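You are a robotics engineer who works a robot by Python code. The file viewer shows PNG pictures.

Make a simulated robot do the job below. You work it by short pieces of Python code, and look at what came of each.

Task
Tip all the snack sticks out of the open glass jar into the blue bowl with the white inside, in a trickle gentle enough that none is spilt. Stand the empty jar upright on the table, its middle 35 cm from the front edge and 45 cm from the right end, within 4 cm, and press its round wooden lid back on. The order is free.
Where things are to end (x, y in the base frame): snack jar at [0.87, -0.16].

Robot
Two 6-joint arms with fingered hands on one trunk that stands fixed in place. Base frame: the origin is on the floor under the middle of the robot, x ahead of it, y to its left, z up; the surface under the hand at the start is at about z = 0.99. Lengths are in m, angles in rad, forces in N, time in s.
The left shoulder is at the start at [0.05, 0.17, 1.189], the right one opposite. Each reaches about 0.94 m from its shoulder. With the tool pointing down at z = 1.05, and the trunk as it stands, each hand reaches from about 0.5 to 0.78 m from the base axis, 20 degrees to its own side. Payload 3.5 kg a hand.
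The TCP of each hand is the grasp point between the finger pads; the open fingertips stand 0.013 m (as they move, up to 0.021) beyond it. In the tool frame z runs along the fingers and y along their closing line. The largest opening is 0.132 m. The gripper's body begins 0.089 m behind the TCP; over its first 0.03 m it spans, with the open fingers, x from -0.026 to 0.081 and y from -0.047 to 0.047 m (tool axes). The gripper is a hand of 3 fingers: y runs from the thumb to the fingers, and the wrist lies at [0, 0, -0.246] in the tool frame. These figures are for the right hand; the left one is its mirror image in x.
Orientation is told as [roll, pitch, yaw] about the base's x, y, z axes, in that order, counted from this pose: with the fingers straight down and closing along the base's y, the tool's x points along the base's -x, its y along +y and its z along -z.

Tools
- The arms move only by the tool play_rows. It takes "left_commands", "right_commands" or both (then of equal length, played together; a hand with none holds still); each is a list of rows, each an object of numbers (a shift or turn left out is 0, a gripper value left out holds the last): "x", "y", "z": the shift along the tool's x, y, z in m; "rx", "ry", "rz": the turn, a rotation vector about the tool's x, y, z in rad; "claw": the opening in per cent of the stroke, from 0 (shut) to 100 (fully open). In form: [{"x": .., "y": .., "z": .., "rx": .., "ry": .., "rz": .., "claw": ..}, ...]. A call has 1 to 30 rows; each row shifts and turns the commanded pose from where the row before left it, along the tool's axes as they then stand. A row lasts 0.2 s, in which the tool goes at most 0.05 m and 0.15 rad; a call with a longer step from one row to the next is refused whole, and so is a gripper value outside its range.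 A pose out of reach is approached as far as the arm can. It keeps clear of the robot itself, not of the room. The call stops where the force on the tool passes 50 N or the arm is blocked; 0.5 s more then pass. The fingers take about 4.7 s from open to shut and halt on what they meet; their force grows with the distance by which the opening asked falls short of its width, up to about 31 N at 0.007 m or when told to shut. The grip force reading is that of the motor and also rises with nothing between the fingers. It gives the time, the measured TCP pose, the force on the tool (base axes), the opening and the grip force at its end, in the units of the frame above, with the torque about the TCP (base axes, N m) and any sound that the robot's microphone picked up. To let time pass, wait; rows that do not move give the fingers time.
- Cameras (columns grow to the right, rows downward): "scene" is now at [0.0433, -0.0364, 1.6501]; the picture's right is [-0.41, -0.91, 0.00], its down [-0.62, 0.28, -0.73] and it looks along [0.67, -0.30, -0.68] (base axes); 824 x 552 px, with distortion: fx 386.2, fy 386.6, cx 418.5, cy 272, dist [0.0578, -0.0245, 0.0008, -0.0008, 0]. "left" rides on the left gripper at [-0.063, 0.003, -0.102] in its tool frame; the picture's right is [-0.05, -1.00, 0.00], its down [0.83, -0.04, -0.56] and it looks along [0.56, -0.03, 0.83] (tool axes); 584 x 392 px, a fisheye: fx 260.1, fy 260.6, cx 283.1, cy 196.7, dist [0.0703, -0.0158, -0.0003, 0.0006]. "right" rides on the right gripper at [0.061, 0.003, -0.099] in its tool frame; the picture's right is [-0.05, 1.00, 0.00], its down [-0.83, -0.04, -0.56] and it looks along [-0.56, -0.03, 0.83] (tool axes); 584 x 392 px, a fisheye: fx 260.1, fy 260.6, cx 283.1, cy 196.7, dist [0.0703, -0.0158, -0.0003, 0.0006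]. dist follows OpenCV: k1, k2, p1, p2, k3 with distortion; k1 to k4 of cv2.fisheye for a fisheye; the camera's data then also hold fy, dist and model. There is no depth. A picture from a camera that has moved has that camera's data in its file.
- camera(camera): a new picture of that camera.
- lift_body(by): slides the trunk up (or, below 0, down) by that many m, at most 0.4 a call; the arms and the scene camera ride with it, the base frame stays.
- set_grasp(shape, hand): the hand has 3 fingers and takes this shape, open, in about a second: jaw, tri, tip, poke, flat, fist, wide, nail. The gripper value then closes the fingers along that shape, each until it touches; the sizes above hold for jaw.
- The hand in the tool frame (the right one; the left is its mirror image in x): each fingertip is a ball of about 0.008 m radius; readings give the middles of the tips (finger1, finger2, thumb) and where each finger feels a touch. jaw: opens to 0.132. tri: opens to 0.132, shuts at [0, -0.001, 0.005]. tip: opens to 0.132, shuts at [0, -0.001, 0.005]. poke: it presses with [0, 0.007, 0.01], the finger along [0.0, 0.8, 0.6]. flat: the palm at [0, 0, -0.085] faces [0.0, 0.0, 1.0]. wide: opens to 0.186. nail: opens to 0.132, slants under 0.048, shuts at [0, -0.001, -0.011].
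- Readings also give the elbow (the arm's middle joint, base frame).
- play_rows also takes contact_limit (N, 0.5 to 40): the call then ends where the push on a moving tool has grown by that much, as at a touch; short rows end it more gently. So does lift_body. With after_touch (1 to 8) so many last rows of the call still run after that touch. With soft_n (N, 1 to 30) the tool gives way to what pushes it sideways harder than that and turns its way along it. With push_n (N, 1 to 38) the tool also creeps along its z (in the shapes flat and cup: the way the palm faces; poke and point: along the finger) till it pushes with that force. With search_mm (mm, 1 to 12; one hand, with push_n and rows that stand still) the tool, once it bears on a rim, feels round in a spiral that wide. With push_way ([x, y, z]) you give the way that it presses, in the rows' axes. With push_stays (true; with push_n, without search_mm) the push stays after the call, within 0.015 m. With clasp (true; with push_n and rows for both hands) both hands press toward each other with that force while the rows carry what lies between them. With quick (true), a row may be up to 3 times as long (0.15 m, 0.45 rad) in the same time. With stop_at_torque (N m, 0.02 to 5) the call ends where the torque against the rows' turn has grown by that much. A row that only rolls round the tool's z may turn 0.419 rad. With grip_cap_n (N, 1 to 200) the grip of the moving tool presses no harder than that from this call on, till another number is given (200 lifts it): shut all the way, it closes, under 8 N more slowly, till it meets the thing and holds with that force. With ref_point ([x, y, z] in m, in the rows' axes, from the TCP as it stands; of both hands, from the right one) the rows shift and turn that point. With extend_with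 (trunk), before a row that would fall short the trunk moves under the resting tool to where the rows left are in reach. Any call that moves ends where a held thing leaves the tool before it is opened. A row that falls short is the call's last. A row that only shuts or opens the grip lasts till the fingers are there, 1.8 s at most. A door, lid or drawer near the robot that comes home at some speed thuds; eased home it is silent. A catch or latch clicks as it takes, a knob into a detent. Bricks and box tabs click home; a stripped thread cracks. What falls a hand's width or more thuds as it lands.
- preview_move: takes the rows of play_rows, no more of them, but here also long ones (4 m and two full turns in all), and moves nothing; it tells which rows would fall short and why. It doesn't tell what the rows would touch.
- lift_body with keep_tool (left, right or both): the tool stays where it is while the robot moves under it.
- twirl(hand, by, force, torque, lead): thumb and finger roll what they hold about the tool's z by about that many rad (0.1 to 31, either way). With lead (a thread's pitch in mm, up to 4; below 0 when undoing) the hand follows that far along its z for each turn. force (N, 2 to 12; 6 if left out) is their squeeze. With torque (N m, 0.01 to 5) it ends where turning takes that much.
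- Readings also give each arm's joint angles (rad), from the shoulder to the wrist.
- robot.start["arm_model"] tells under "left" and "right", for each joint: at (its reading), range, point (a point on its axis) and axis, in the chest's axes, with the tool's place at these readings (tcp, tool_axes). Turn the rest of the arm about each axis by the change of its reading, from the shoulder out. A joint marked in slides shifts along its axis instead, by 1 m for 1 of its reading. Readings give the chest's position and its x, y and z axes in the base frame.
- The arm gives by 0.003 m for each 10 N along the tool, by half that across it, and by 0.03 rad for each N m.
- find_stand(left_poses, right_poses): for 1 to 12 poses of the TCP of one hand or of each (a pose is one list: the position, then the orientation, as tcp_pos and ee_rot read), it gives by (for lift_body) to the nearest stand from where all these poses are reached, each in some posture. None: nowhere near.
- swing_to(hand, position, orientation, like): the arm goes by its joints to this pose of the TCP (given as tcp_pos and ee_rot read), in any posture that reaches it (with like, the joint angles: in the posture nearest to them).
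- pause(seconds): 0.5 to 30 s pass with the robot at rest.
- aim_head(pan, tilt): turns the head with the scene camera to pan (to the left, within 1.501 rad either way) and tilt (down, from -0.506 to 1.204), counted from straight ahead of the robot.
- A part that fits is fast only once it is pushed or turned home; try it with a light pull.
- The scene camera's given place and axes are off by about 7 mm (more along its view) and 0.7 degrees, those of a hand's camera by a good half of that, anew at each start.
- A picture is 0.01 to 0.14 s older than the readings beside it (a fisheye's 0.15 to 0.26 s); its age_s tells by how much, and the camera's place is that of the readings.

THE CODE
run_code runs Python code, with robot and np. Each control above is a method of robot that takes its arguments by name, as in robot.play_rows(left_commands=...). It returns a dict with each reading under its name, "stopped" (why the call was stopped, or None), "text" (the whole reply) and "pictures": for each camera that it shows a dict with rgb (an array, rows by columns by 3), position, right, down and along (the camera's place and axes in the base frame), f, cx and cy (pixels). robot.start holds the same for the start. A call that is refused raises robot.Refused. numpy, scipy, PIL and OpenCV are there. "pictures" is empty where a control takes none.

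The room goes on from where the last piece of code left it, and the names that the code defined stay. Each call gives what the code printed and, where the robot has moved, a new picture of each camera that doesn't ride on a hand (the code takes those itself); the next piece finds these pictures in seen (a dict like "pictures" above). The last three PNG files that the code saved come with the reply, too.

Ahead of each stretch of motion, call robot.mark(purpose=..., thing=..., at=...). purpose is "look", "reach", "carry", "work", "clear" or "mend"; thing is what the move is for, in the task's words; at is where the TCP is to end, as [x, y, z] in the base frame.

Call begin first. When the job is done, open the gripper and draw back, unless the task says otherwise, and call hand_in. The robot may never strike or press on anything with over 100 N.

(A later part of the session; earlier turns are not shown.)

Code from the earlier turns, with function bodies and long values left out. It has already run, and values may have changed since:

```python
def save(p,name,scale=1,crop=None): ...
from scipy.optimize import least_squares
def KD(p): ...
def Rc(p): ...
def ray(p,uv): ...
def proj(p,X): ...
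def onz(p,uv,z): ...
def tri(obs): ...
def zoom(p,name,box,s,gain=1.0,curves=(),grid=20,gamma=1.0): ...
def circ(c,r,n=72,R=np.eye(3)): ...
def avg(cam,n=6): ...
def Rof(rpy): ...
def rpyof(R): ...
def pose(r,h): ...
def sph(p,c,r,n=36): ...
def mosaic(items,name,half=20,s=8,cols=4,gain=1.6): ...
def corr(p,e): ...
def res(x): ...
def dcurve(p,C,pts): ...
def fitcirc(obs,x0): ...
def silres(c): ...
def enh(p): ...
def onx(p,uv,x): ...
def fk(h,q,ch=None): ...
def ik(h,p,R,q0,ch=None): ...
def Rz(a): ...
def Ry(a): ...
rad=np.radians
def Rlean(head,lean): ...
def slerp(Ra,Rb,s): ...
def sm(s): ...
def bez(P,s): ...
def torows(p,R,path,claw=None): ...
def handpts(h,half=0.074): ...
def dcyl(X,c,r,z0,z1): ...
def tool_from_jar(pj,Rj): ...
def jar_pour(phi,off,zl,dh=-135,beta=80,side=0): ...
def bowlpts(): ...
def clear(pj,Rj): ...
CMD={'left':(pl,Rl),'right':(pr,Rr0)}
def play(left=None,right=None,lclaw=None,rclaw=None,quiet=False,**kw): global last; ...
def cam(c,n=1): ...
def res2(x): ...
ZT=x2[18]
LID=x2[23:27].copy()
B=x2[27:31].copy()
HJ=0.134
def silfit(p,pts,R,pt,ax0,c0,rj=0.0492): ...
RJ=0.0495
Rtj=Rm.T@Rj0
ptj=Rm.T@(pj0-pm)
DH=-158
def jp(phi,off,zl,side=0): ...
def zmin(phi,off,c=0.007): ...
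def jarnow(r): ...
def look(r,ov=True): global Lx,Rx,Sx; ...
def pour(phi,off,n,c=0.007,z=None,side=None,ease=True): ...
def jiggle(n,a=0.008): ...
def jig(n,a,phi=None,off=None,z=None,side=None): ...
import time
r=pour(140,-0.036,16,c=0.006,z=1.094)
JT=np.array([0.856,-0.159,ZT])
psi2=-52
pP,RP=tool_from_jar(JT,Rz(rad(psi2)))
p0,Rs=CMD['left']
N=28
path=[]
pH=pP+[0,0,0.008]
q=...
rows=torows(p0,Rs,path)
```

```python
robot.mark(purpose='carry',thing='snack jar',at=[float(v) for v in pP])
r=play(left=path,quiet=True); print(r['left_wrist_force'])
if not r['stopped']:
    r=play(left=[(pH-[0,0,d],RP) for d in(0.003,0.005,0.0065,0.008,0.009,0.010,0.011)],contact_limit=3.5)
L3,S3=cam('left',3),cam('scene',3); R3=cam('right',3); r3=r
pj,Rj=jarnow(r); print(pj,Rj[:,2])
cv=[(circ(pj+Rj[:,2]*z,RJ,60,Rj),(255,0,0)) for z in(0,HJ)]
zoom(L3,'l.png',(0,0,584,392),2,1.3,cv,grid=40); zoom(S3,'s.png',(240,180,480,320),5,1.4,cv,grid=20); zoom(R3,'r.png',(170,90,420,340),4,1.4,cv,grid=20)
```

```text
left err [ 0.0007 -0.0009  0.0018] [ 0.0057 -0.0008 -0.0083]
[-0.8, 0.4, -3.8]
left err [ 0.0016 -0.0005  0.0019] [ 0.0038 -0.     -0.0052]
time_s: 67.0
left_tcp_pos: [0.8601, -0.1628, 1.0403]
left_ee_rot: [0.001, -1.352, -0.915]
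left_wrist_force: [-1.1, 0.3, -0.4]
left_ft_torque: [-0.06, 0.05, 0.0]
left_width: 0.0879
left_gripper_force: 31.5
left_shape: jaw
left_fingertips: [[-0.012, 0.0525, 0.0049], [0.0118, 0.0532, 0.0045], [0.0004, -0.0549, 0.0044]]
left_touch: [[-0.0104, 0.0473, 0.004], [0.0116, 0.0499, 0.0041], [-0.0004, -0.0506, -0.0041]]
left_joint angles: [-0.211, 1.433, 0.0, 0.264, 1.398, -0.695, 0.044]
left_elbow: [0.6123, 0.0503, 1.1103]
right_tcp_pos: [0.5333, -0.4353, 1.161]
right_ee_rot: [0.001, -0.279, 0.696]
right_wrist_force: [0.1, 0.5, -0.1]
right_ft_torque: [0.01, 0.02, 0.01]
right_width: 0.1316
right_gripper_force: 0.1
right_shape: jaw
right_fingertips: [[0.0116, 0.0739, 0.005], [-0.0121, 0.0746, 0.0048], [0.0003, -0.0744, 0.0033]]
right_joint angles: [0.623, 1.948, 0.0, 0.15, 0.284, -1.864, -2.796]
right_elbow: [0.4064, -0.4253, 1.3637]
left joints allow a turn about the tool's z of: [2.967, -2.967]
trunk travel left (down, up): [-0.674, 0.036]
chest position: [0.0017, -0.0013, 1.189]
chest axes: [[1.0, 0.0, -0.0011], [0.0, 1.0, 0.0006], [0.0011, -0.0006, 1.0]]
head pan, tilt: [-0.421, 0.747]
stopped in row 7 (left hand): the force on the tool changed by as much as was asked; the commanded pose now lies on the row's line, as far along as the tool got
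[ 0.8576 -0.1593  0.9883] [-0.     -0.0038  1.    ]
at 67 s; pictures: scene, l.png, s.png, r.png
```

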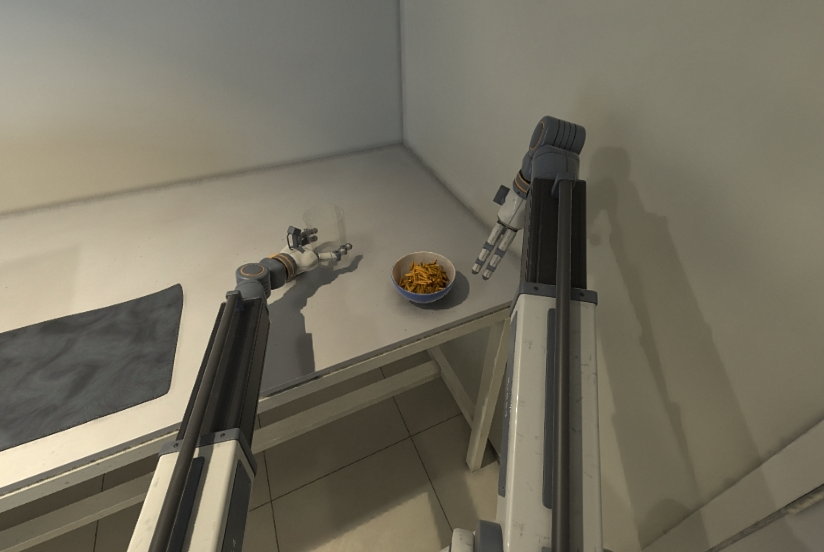

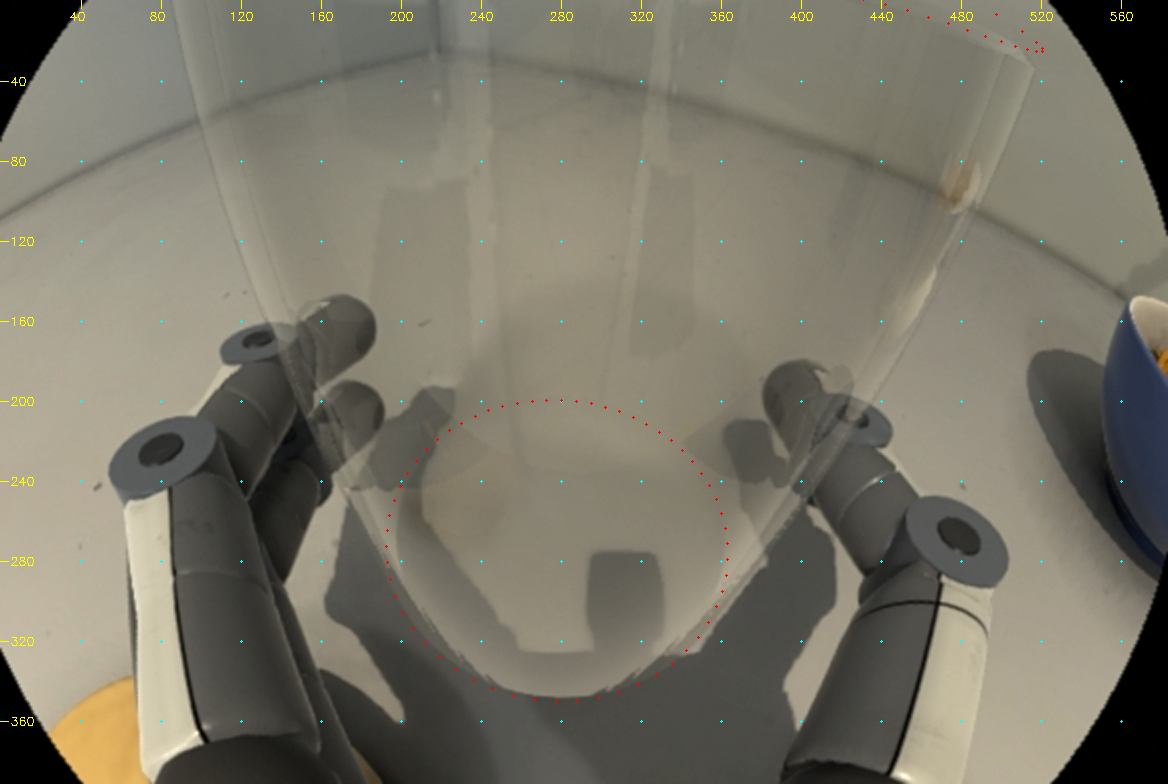

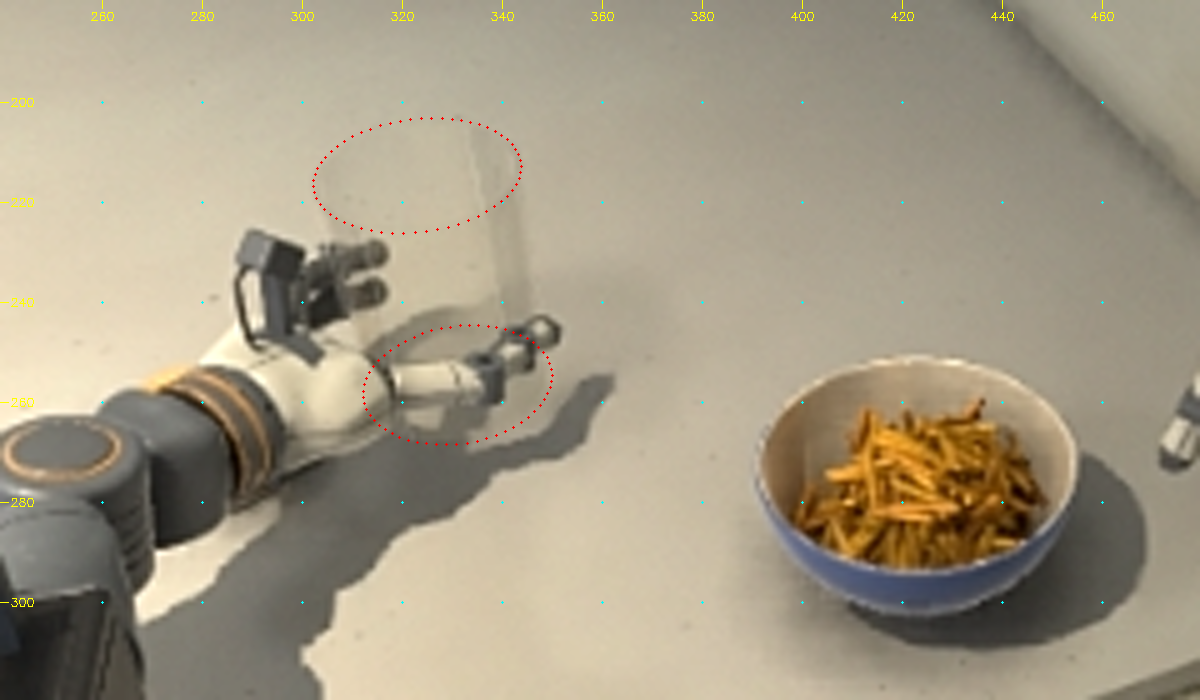

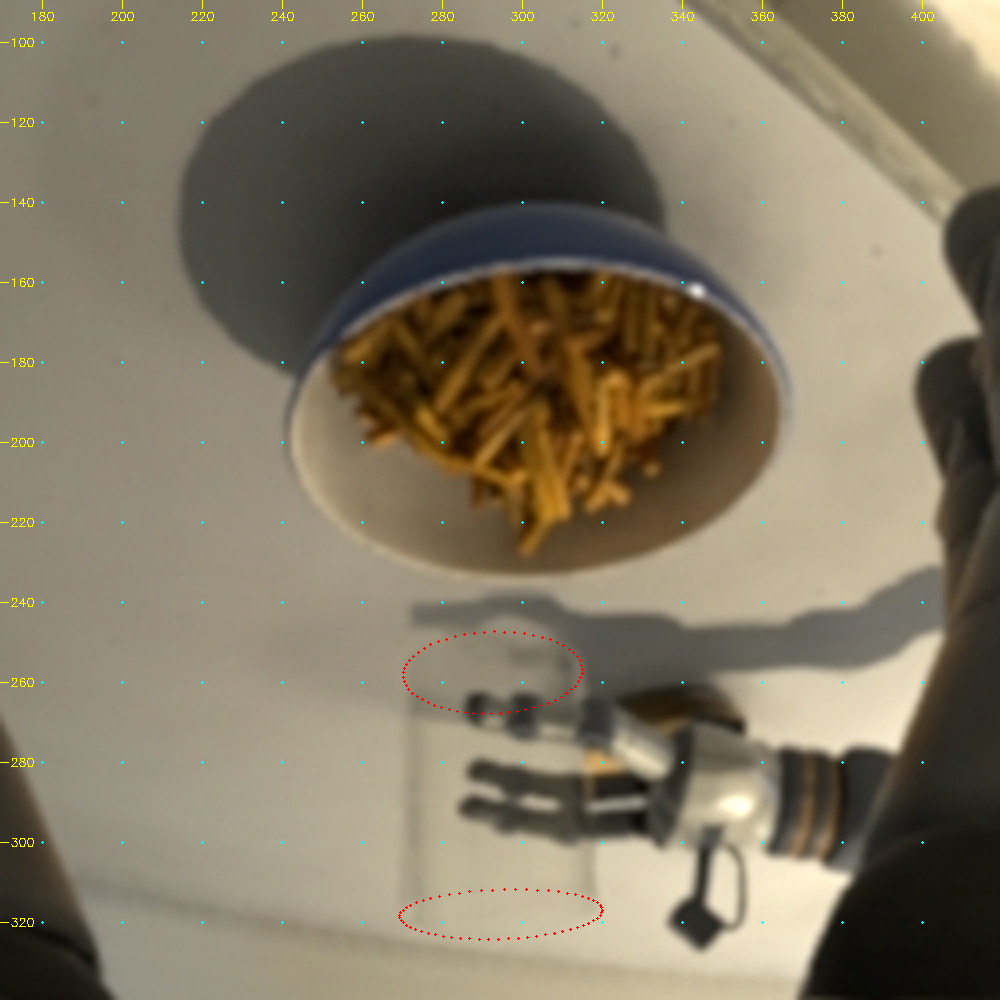

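```python
hd2=np.array([np.cos(rad(psi2)),np.sin(rad(psi2)),0])
p0,Rs=CMD['left']; pK=np.array([0.745,0.16,1.12]); RK=Rlean(-68,82); N=14
pathK=[(bez([p0,p0-0.10*hd2+[0,0,0.03],pK+[0.01,-0.12,0],pK],sm(s)),slerp(Rs,RK,sm((s-0.3)/0.7))) for s in np.arange(1,N+1)/N]
q=r['left_joint angles']; HP=handpts('left'); JP=pj.copy()
for p,R in pathK:
    q=ik('left',p,R,q); X=p+HP[:,:3]@R.T
    print(np.round(q,2),'jar %.3f lid %.3f'%((dcyl(X,JP,RJ,ZT,ZT+HJ)-HP[:,3]).min(),(dcyl(X,LID,0.05,ZT,LID[2])-HP[:,3]).min()))
assert robot.preview_move(left_commands=torows(p0,Rs,pathK))['text'].startswith('every row')
robot.mark(purpose='clear',thing='snack jar',at=[float(v) for v in pK])
r=play(left=[(p0,Rs)]+pathK,lclaw=[100]+[None]*N); r4=r
L4,S4,R4=cam('left',4),cam('scene',4),cam('right',4)
cv=[(circ([JP[0],JP[1],ZT+z],RJ,40),(255,0,0)) for z in(0,HJ)]+[(circ(LID[:3],LID[3],40),(0,0,255))]
zoom(L4,'l.png',(180,30,440,230),4,1.3,cv,grid=20); zoom(S4,'s.png',(245,190,375,295),8,1.4,cv,grid=10); zoom(R4,'r.png',(250,230,380,340),8,1.4,cv,grid=10)
```

```text
[-0.21  1.43  0.    0.26  1.39 -0.7   0.05] jar 0.006 lid 0.021
[-0.2   1.44  0.    0.25  1.39 -0.71  0.05] jar 0.012 lid 0.022
[-0.17  1.44  0.    0.24  1.39 -0.73  0.05] jar 0.020 lid 0.024
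[-0.14  1.45  0.    0.22  1.38 -0.76  0.06] jar 0.030 lid 0.028
[-0.1   1.46  0.    0.2   1.37 -0.81  0.06] jar 0.048 lid 0.037
[-0.05  1.48  0.    0.19  1.37 -0.89  0.05] jar 0.074 lid 0.048
[ 0.02  1.49  0.    0.18  1.38 -0.98  0.04] jar 0.106 lid 0.059
[ 0.09  1.5   0.    0.18  1.39 -1.09  0.03] jar 0.141 lid 0.077
[ 0.16  1.51  0.    0.18  1.4  -1.2   0.01] jar 0.176 lid 0.102
[ 0.22  1.52  0.    0.19  1.41 -1.3  -0.01] jar 0.209 lid 0.128
[ 0.27  1.52  0.    0.2   1.42 -1.39 -0.02] jar 0.238 lid 0.150
[ 0.31  1.52  0.    0.21  1.43 -1.46 -0.04] jar 0.261 lid 0.168
[ 0.33  1.52  0.    0.22  1.43 -1.51 -0.04] jar 0.276 lid 0.179
[ 0.34  1.52  0.    0.22  1.43 -1.52 -0.05] jar 0.281 lid 0.183
left err [-0.0014 -0.0011  0.0001] [ 0.0023  0.0002 -0.0002]
time_s: 72.2
left_tcp_pos: [0.7436, 0.1589, 1.1201]
left_ee_rot: [0.005, -1.429, -1.192]
left_wrist_force: [-0.1, -0.2, 0.1]
left_ft_torque: [-0.01, 0.01, -0.03]
left_width: 0.131
left_gripper_force: 0.1
left_shape: jaw
left_fingertips: [[-0.0114, 0.0742, 0.0046], [0.0116, 0.0741, 0.0053], [-0.0005, -0.0763, 0.0042]]
left_joint angles: [0.344, 1.518, 0.0, 0.218, 1.433, -1.52, -0.049]
left_elbow: [0.5566, 0.3498, 1.1608]
right_tcp_pos: [0.5342, -0.4343, 1.1607]
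right_ee_rot: [0.001, -0.279, 0.696]
right_wrist_force: [0.6, -0.5, 0.0]
right_ft_torque: [0.01, 0.05, 0.0]
right_width: 0.1316
right_gripper_force: 0.1
right_shape: jaw
right_fingertips: [[0.0116, 0.0739, 0.005], [-0.0121, 0.0746, 0.0048], [0.0003, -0.0744, 0.0033]]
right_joint angles: [0.623, 1.948, 0.0, 0.15, 0.284, -1.864, -2.796]
right_elbow: [0.4064, -0.4253, 1.3637]
left joints allow a turn about the tool's z of: [2.967, -2.967]
trunk travel left (down, up): [-0.674, 0.036]
chest position: [0.001, -0.0001, 1.189]
chest axes: [[1.0, 0.0, -0.001], [0.0, 1.0, 0.0002], [0.001, -0.0002, 1.0]]
head pan, tilt: [-0.421, 0.747]
at 72 s; pictures: scene, l.png, s.png, r.png
```

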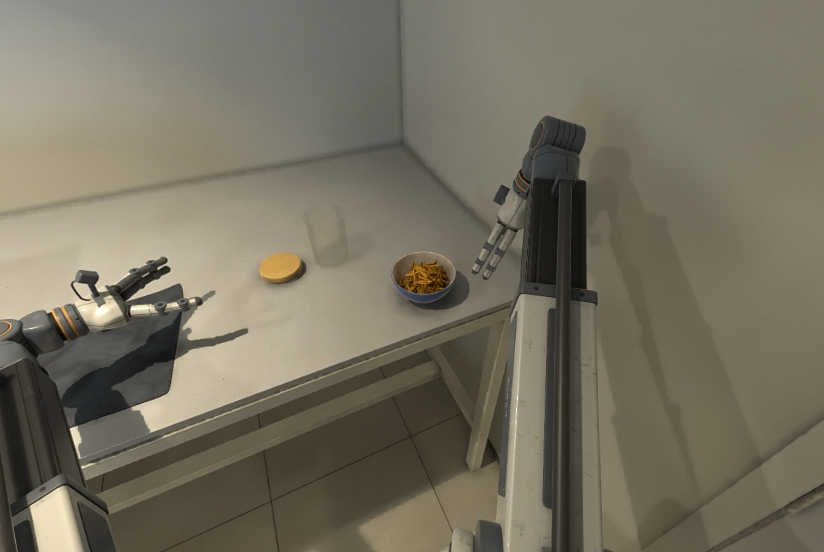

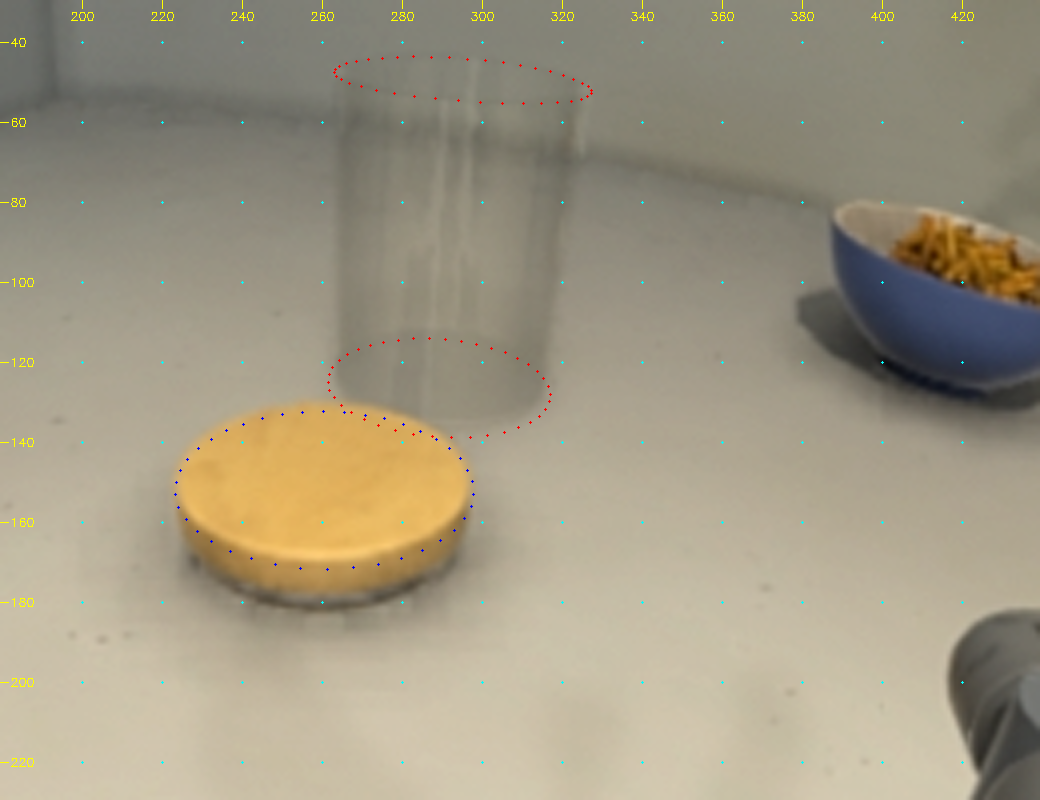

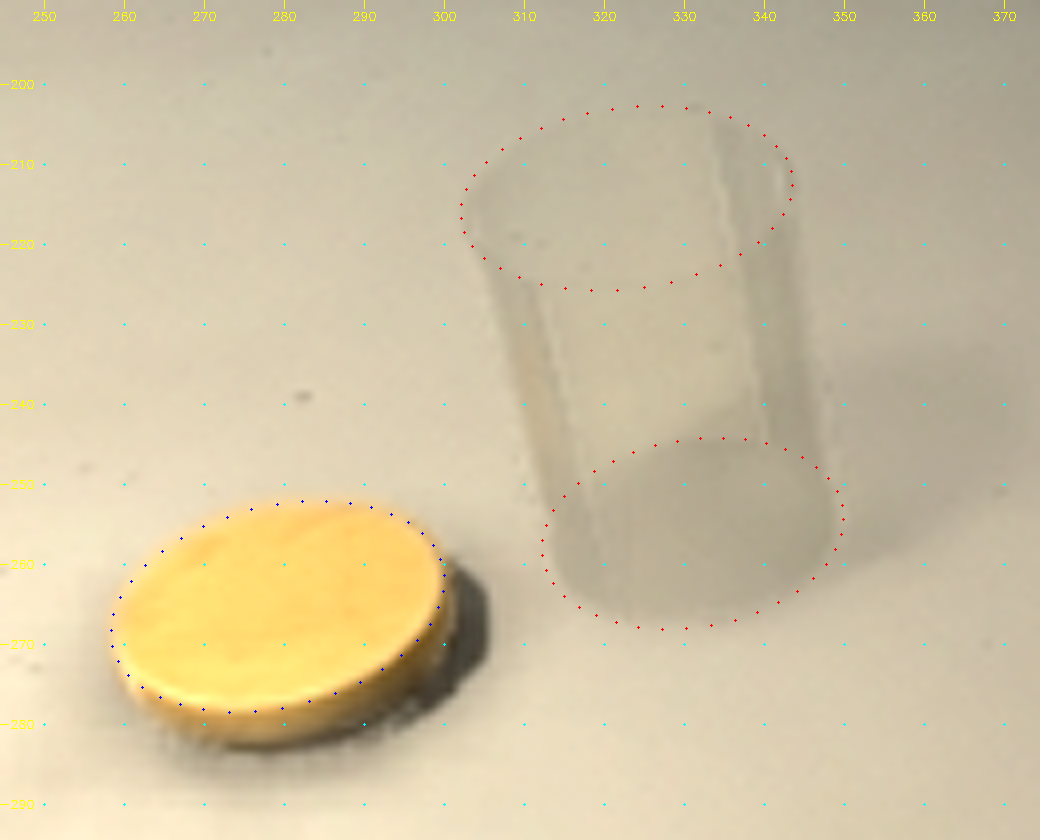

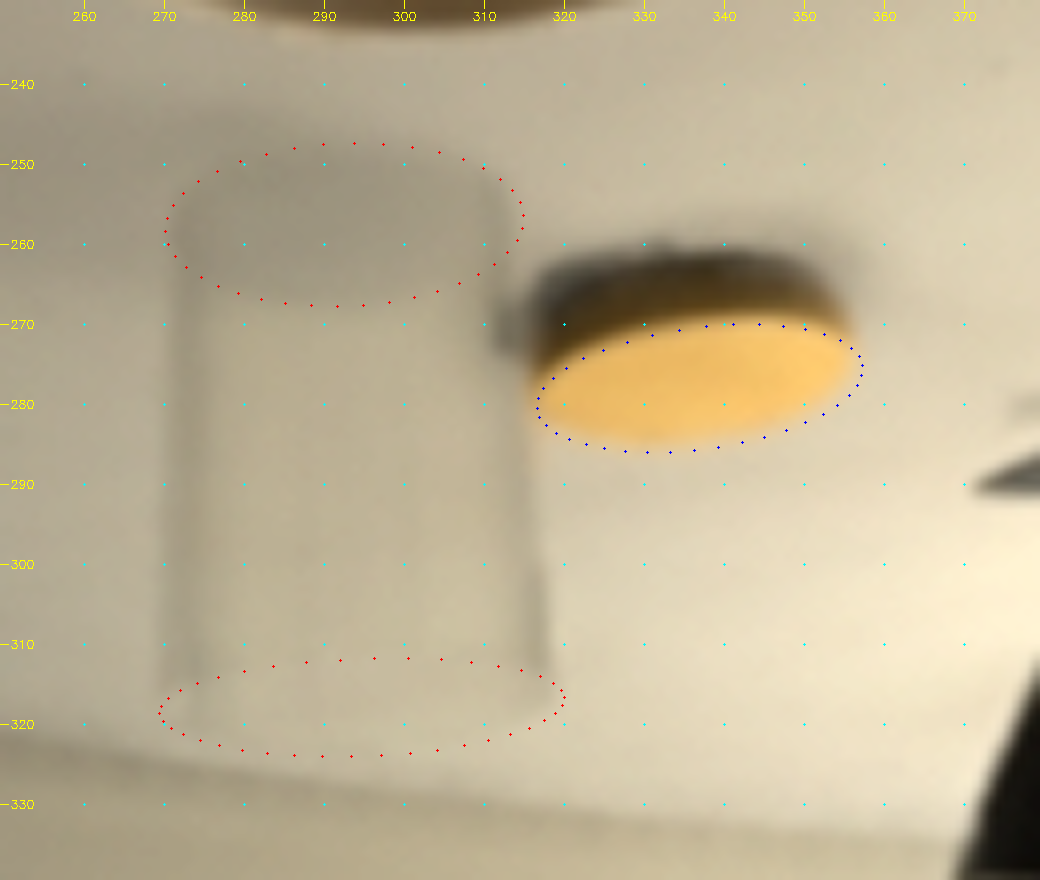

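```python
LEAN=34; HL=-9
RL=Rlean(HL,LEAN); cL=np.array([LID[0]+0.001,LID[1],ZT+0.016]); pL=cL-0.005*RL[:,2]
pLpre=pL+np.array([-0.012,0.002,0.035])
p0,Rs=CMD['right']; N=22
pathR=[(bez([p0,p0+[0.04,0.2,0.01],pLpre+[-0.13,0.03,0.09],pLpre],sm(s)),slerp(Rs,RL,sm(s/0.85))) for s in np.arange(1,N+1)/N]
q=r['right_joint angles']; HP=handpts('right',0.066); pl4,Rl4=pose(r4,'left'); HPl=handpts('left'); XL=pl4+HPl[:,:3]@Rl4.T
mins=[]
for p,R in pathR+[(pL,RL)]:
    q=ik('right',p,R,q); X=p+HP[:,:3]@R.T
    m=((dcyl(X,JP,RJ,ZT,ZT+HJ)-HP[:,3]).min(),(dcyl(X,B,B[3],ZT,1.08)-HP[:,3]).min(),(np.linalg.norm(X[:,None]-XL,axis=2)-HPl[:,3]-HP[:,3:4]).min()); mins.append(m)
    print(np.round(q,3),'jar %.3f bowl %.3f left %.3f'%m)
rows=torows(p0,Rs,pathR+[(pL,RL)]); pv=robot.preview_move(right_commands=rows)['text']; print(pv)
assert pv.startswith('every row') and np.min(mins[:-1])>0.012
robot.mark(purpose='reach',thing='wooden lid',at=[float(v) for v in pL])
r=play(right=pathR,rclaw=[None]*8+[88]*(N-8)); r5=r
L5,S5,R5=cam('left',4),cam('scene',4),cam('right',4)
def tipsw(r,h): return pose(r,h)[0]+np.array(r[h+'_fingertips'])@pose(r,h)[1].T
cvf=lambda p,r:[(sph(p,t,0.008,24),(0,255,0)) for t in tipsw(r,'right')]
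zoom(L5,'l.png',(200,60,360,200),7,1.3,cv+cvf(L5,r),grid=20); zoom(R5,'r.png',(0,0,584,392),2,1.4,cv+cvf(R5,r),grid=40)
```

```text
[ 0.615  1.944  0.     0.149  0.283 -1.857 -2.785] jar 0.357 bowl 0.093 left 0.514
[ 0.598  1.948  0.     0.143  0.285 -1.846 -2.749] jar 0.349 bowl 0.089 left 0.502
[ 0.57   1.955  0.     0.133  0.286 -1.828 -2.691] jar 0.335 bowl 0.085 left 0.484
[ 0.529  1.962  0.     0.122  0.285 -1.802 -2.612] jar 0.318 bowl 0.080 left 0.459
[ 0.475  1.968  0.     0.109  0.278 -1.768 -2.515] jar 0.296 bowl 0.073 left 0.429
[ 0.408  1.973  0.     0.098  0.262 -1.724 -2.402] jar 0.272 bowl 0.070 left 0.393
[ 0.329  1.973  0.     0.088  0.236 -1.672 -2.275] jar 0.247 bowl 0.069 left 0.354
[ 0.24   1.966  0.     0.082  0.198 -1.614 -2.137] jar 0.222 bowl 0.066 left 0.313
[ 0.147  1.953  0.     0.082  0.15  -1.551 -1.992] jar 0.198 bowl 0.062 left 0.270
[ 0.055  1.931  0.     0.086  0.093 -1.487 -1.847] jar 0.170 bowl 0.057 left 0.228
[-0.029  1.904  0.     0.097  0.032 -1.426 -1.704] jar 0.143 bowl 0.065 left 0.190
[-0.102  1.872  0.     0.112 -0.029 -1.37  -1.571] jar 0.119 bowl 0.086 left 0.157
[-0.161  1.838  0.     0.13  -0.087 -1.32  -1.449] jar 0.098 bowl 0.111 left 0.131
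[-0.205  1.805  0.     0.15  -0.138 -1.277 -1.344] jar 0.081 bowl 0.135 left 0.113
[-0.235  1.773  0.     0.17  -0.181 -1.241 -1.256] jar 0.068 bowl 0.157 left 0.103
[-0.254  1.744  0.     0.19  -0.214 -1.209 -1.189] jar 0.056 bowl 0.176 left 0.101
[-0.263  1.719  0.     0.207 -0.238 -1.182 -1.142] jar 0.046 bowl 0.190 left 0.102
[-0.264  1.698  0.     0.223 -0.25  -1.16  -1.116] jar 0.037 bowl 0.201 left 0.094
[-0.26   1.681  0.     0.235 -0.251 -1.142 -1.112] jar 0.028 bowl 0.208 left 0.092
[-0.255  1.669  0.     0.245 -0.25  -1.129 -1.114] jar 0.022 bowl 0.213 left 0.093
[-0.251  1.661  0.     0.25  -0.248 -1.121 -1.117] jar 0.018 bowl 0.216 left 0.095
[-0.249  1.659  0.     0.252 -0.248 -1.118 -1.118] jar 0.016 bowl 0.217 left 0.096
[-0.242  1.606  0.     0.261 -0.251 -1.065 -1.111] jar 0.011 bowl 0.218 left 0.107
every row is in reach
right fingertips at the last pose, as now bent (base frame): [[0.851, 0.045, 1.0], [0.871, 0.042, 1.014], [0.837, -0.104, 1.008]]
right err [-0.0021 -0.0008  0.001 ] [-0.0001  0.0045  0.0015]
time_s: 77.7
left_tcp_pos: [0.7435, 0.1599, 1.1191]
left_ee_rot: [0.005, -1.431, -1.188]
left_wrist_force: [0.5, -0.2, 0.3]
left_ft_torque: [0.04, 0.02, 0.02]
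left_width: 0.131
left_gripper_force: 0.1
left_shape: jaw
left_fingertips: [[-0.0114, 0.0742, 0.0046], [0.0116, 0.0741, 0.0053], [-0.0005, -0.0763, 0.0042]]
left_joint angles: [0.346, 1.517, 0.0, 0.218, 1.433, -1.522, -0.049]
left_elbow: [0.5566, 0.3498, 1.1608]
right_tcp_pos: [0.8335, -0.0267, 1.0455]
right_ee_rot: [-0.001, -0.589, -0.155]
right_wrist_force: [-0.3, 0.6, -0.2]
right_ft_torque: [0.05, 0.01, 0.01]
right_width: 0.1145
right_gripper_force: 0.0
right_shape: jaw
right_fingertips: [[0.0114, 0.0656, 0.0053], [-0.0126, 0.0653, 0.0048], [-0.0002, -0.0671, 0.0034]]
right_joint angles: [-0.248, 1.665, 0.0, 0.25, -0.244, -1.124, -1.122]
right_elbow: [0.6021, -0.03, 1.2442]
right joints allow a turn about the tool's z of: [4.014, -1.745]
trunk travel left (down, up): [-0.674, 0.036]
chest position: [0.0018, -0.0006, 1.1885]
chest axes: [[1.0, 0.0, -0.0012], [0.0, 1.0, -0.0004], [0.0012, 0.0004, 1.0]]
head pan, tilt: [-0.421, 0.747]
at 78 s; pictures: scene, l.png, r.png
```

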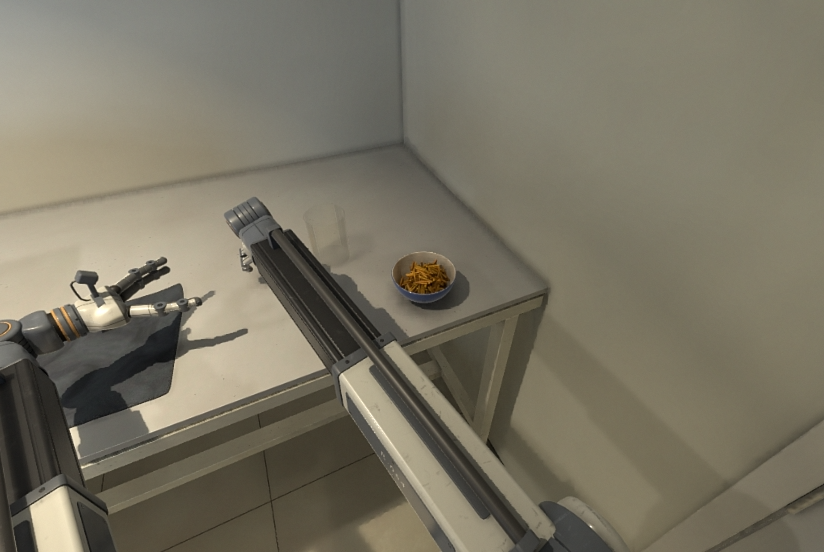

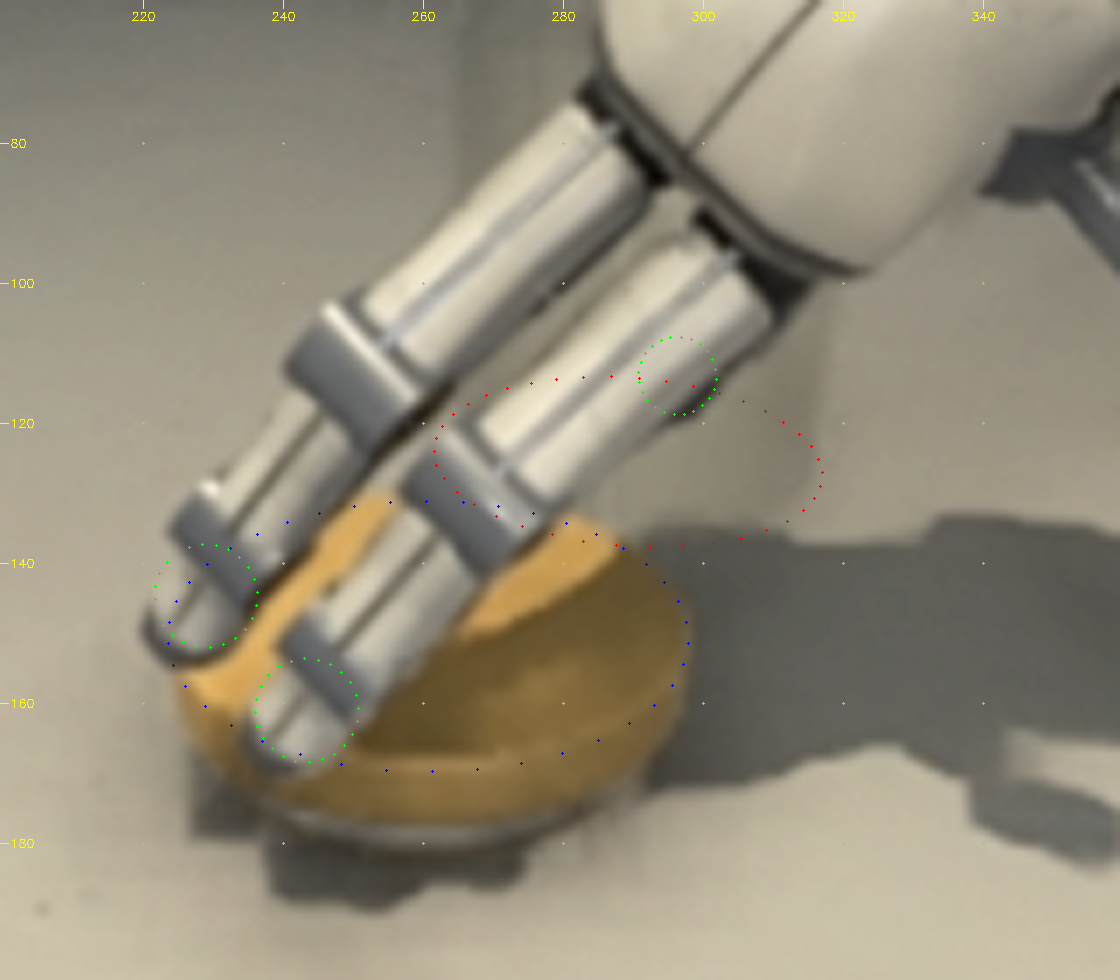

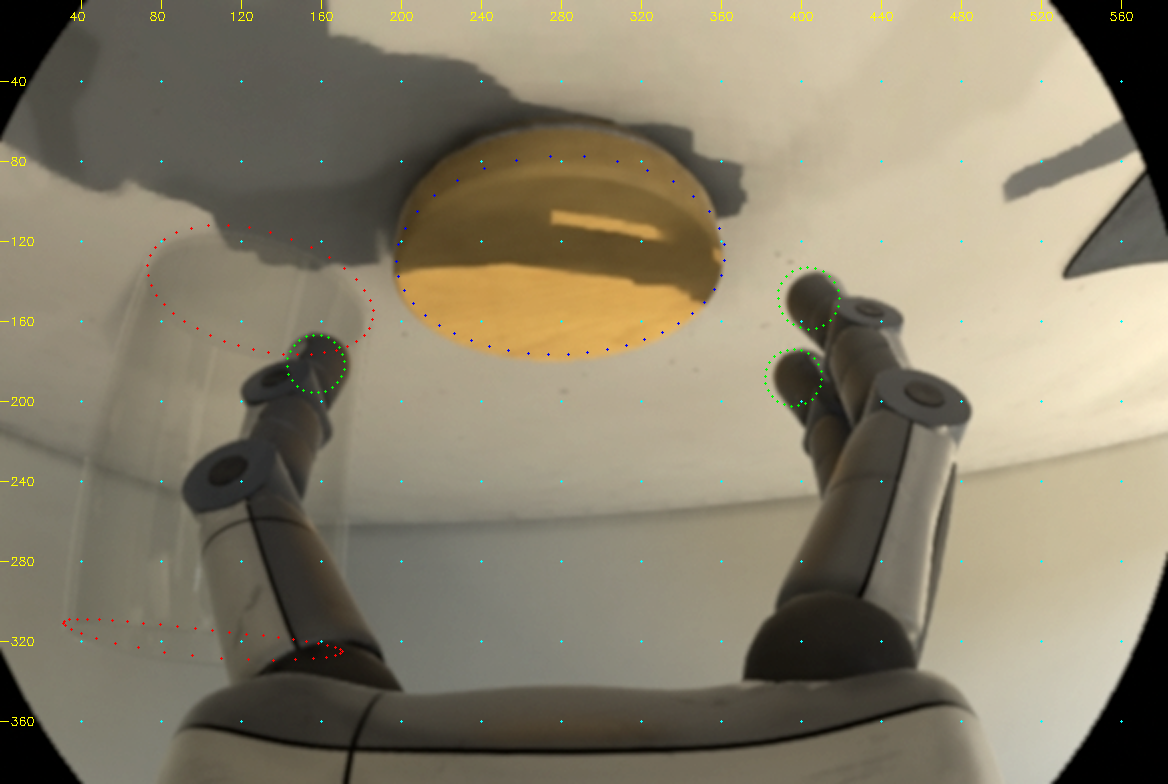

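```python
from scipy.ndimage import map_coordinates, gaussian_filter1d
def edgepts(p,C,w=6,chan=None,sign=0):
    im=p['rgb'].astype(float); g=im.mean(2) if chan is None else chan(im); uv=proj(p,C); t=np.gradient(uv,axis=0); t/=np.linalg.norm(t,axis=1,keepdims=True); n=np.c_[t[:,1],-t[:,0]]
    s=np.arange(-w,w+.01,0.25); out=[];st_=[]
    for a,b,tt in zip(uv,n,t):
        pr=np.mean([map_coordinates(g,[(a[1]+k*tt[1]+s*b[1]),(a[0]+k*tt[0]+s*b[0])],order=1,mode='nearest') for k in(-1.5,-.5,.5,1.5)],0)
        d=gaussian_filter1d(pr,3,order=1); d=np.abs(d) if sign==0 else sign*d; i=d.argmax(); out.append(a+s[i]*b); st_.append(d[i])
    return np.array(out),np.array(st_)
zoom(R5,'r.png',(185,45,385,195),6,1.7,grid=10,gamma=0.9)
zoom(enh(R5),'r2.png',(10,90,210,350),4,1,grid=20)
```

```text
at 78 s; pictures: r.png, r2.png
```

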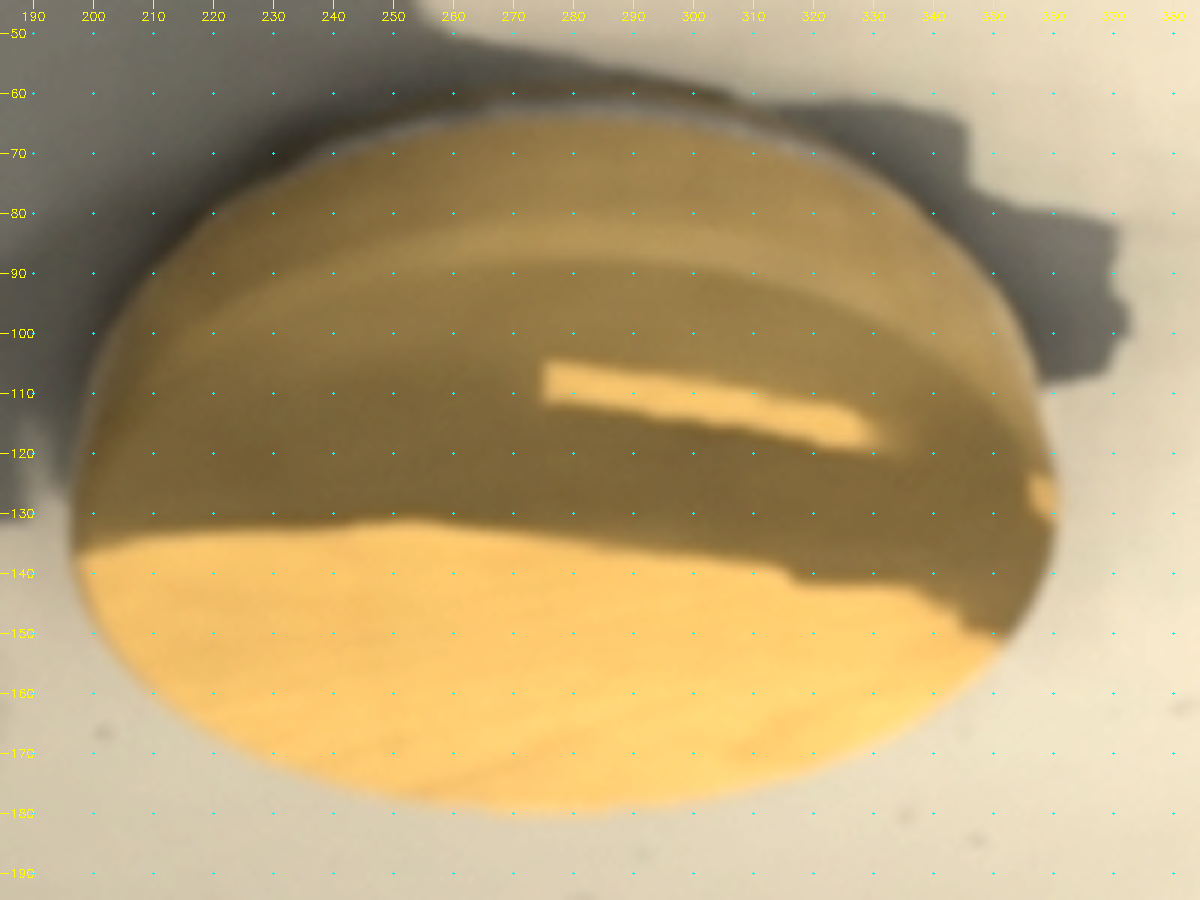

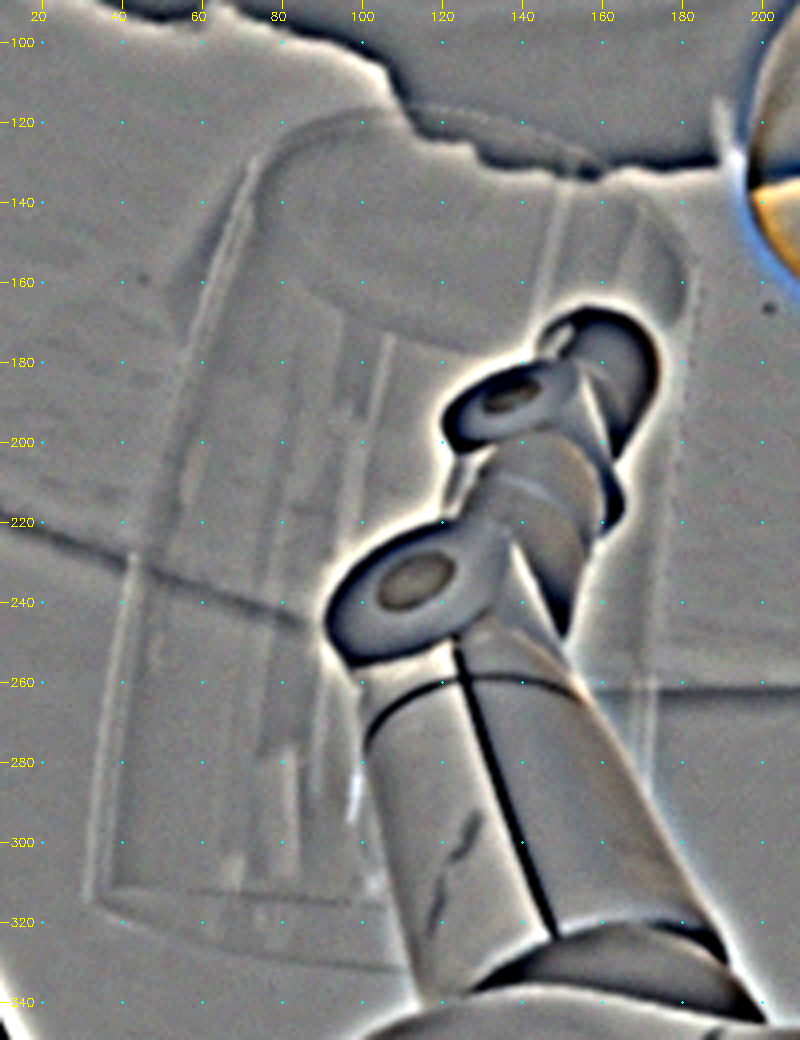

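```python
top5=[(280,87.5),(310,90.5),(330,97.5),(350,113),(250,90),(230,97),(280,180.5),(250,177.7),(310,175.8),(220,167.5),(340,162.3)]
bot5=[(285,62),(250,66.5),(220,79),(320,68.5),(345,85.5),(203,101)]
side5=[(196.3,130),(361,128)]; ch5=[(280,81),(310,84),(250,83.5)]
for rl in(0.049,0.0498,0.0505):
    f=lambda x:np.r_[dcurve(R5,circ(x[:3],rl-x[4],180),top5),dcurve(R5,circ([x[0],x[1],x[3]],rl,180),bot5),dcurve(R5,circ([x[0],x[1],x[2]-x[4]],rl,180),side5+ch5)]
    s=least_squares(f,[0.85,-0.028,1.013,0.999,0.002],x_scale=0.01); print(rl,s.x,np.abs(s.fun).max())
def silc(obs,c0,rj=None):
    def f(c):
        r=[]
        for p,pts in obs:
            d=ray(p,pts)[:,:2]; d/=np.linalg.norm(d,axis=1,keepdims=True); o=c[:2]-p['position'][:2]
            r+=list(np.abs(d[:,0]*o[1]-d[:,1]*o[0])-(c[2] if rj is None else rj))
        return np.array(r)
    s=least_squares(f,c0); return s.x,np.round(s.fun*1000,1)
js5=[(70,130),(59,160),(41,235),(34,275),(30,310),(184.5,165),(180,200),(174.5,262),(173,282)]
for rj in(0.049,0.0498,0.0505):
    c,e=silc([(R5,js5)],JP[:2],rj); print(rj,c,e,least_squares(lambda z:dcurve(R5,circ([c[0],c[1],z[0]],rj,180),[(40,319.5),(60,326),(80,329.7),(105,332.5),(60,312.3),(90,314.3)]),[1.123]).x,least_squares(lambda z:dcurve(R5,circ([c[0],c[1],z[0]],rj,180),[(80,121.5),(95,116),(115,115.5),(135,119.5)]),[0.99]).x)
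print(R5['position'])
```

```text
0.049 [ 0.8473 -0.0288  1.0169  1.0014  0.002 ] 0.8369808522058242
0.0498 [ 0.8494 -0.0292  1.0154  0.9997  0.002 ] 0.8369808143201268
0.0505 [ 0.8512 -0.0296  1.0142  0.9983  0.002 ] 0.8369808148912548
0.049 [ 0.8535 -0.1557] [ 1.2  1.  -0.9 -0.8 -0.7 -0.5 -0.2  0.4  0.3] [1.1248] [0.9958]
0.0498 [ 0.8557 -0.1582] [ 1.3  1.  -0.9 -0.8 -0.7 -0.5 -0.2  0.4  0.3] [1.1251] [0.994]
0.0505 [ 0.8576 -0.1603] [ 1.3  1.1 -0.9 -0.8 -0.7 -0.6 -0.2  0.4  0.3] [1.1254] [0.9925]
[ 0.72   -0.0031  1.1042]
at 78 s; pictures: none, as the robot has not moved
```

```python
cL=np.array([0.8512,-0.0286,1.0072]); pL=cL-0.005*RL[:,2]
p0,Rs=CMD['right']; n=6
r=play(right=[(p0+(pL-p0)*sm(s),RL) for s in np.arange(1,n+1)/n],contact_limit=4,quiet=True)
print(tipsw(r,'right'),r['right_wrist_force'])
if not r['stopped']:
    r=play(right=[(pL,RL)]*2,rclaw=0,grip_cap_n=18)
r6=r; L6,R6=cam('left',4),cam('right',4)
zoom(L6,'l.png',(200,100,340,220),7,1.3,grid=20); zoom(R6,'r.png',(110,80,470,300),3,1.6,grid=20)
```

```text
right err [-0.0027 -0.0011  0.0006] [-0.0001  0.0045  0.0015]
[[ 0.8494  0.0365  1.0011]
 [ 0.8688  0.0332  1.0149]
 [ 0.8373 -0.0959  1.0092]] [0.3, -0.3, 0.5]
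right err [-0.0028 -0.0011  0.0009] [-0.001   0.0046  0.001 ]
time_s: 81.4
left_tcp_pos: [0.7436, 0.1599, 1.1191]
left_ee_rot: [0.005, -1.431, -1.188]
left_wrist_force: [0.4, 0.5, -0.1]
left_mean force: [-0.11, -0.01, 0.04]
left_ft_torque: [0.02, -0.01, 0.01]
left_width: 0.131
left_gripper_force: 0.1
left_shape: jaw
left_fingertips: [[-0.0114, 0.0742, 0.0046], [0.0116, 0.0741, 0.0053], [-0.0005, -0.0763, 0.0042]]
left_joint angles: [0.346, 1.517, 0.0, 0.218, 1.433, -1.522, -0.049]
left_elbow: [0.5566, 0.3498, 1.1608]
right_tcp_pos: [0.8456, -0.0293, 1.0122]
right_ee_rot: [-0.002, -0.589, -0.155]
right_wrist_force: [-0.3, 1.0, 0.2]
right_mean force: [-0.22, 0.12, 0.15]
right_ft_torque: [0.01, 0.03, 0.05]
right_width: 0.0891
right_gripper_force: 18.0
right_shape: jaw
right_fingertips: [[0.0116, 0.0515, 0.0049], [-0.0117, 0.0529, 0.0055], [-0.0005, -0.0561, 0.0042]]
right_touch: [[0.0096, 0.0471, 0.0059], [-0.0101, 0.0454, 0.0049], [-0.0003, -0.0508, 0.0028]]
right_joint angles: [-0.239, 1.614, 0.0, 0.26, -0.248, -1.073, -1.117]
right_elbow: [0.6112, -0.0317, 1.2164]
right joints allow a turn about the tool's z of: [4.014, -1.745]
trunk travel left (down, up): [-0.674, 0.036]
chest position: [0.0018, -0.0006, 1.1885]
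chest axes: [[1.0, 0.0, -0.0012], [0.0, 1.0, -0.0004], [0.0012, 0.0004, 1.0]]
head pan, tilt: [-0.421, 0.747]
at 81 s; pictures: scene, l.png, r.png
```

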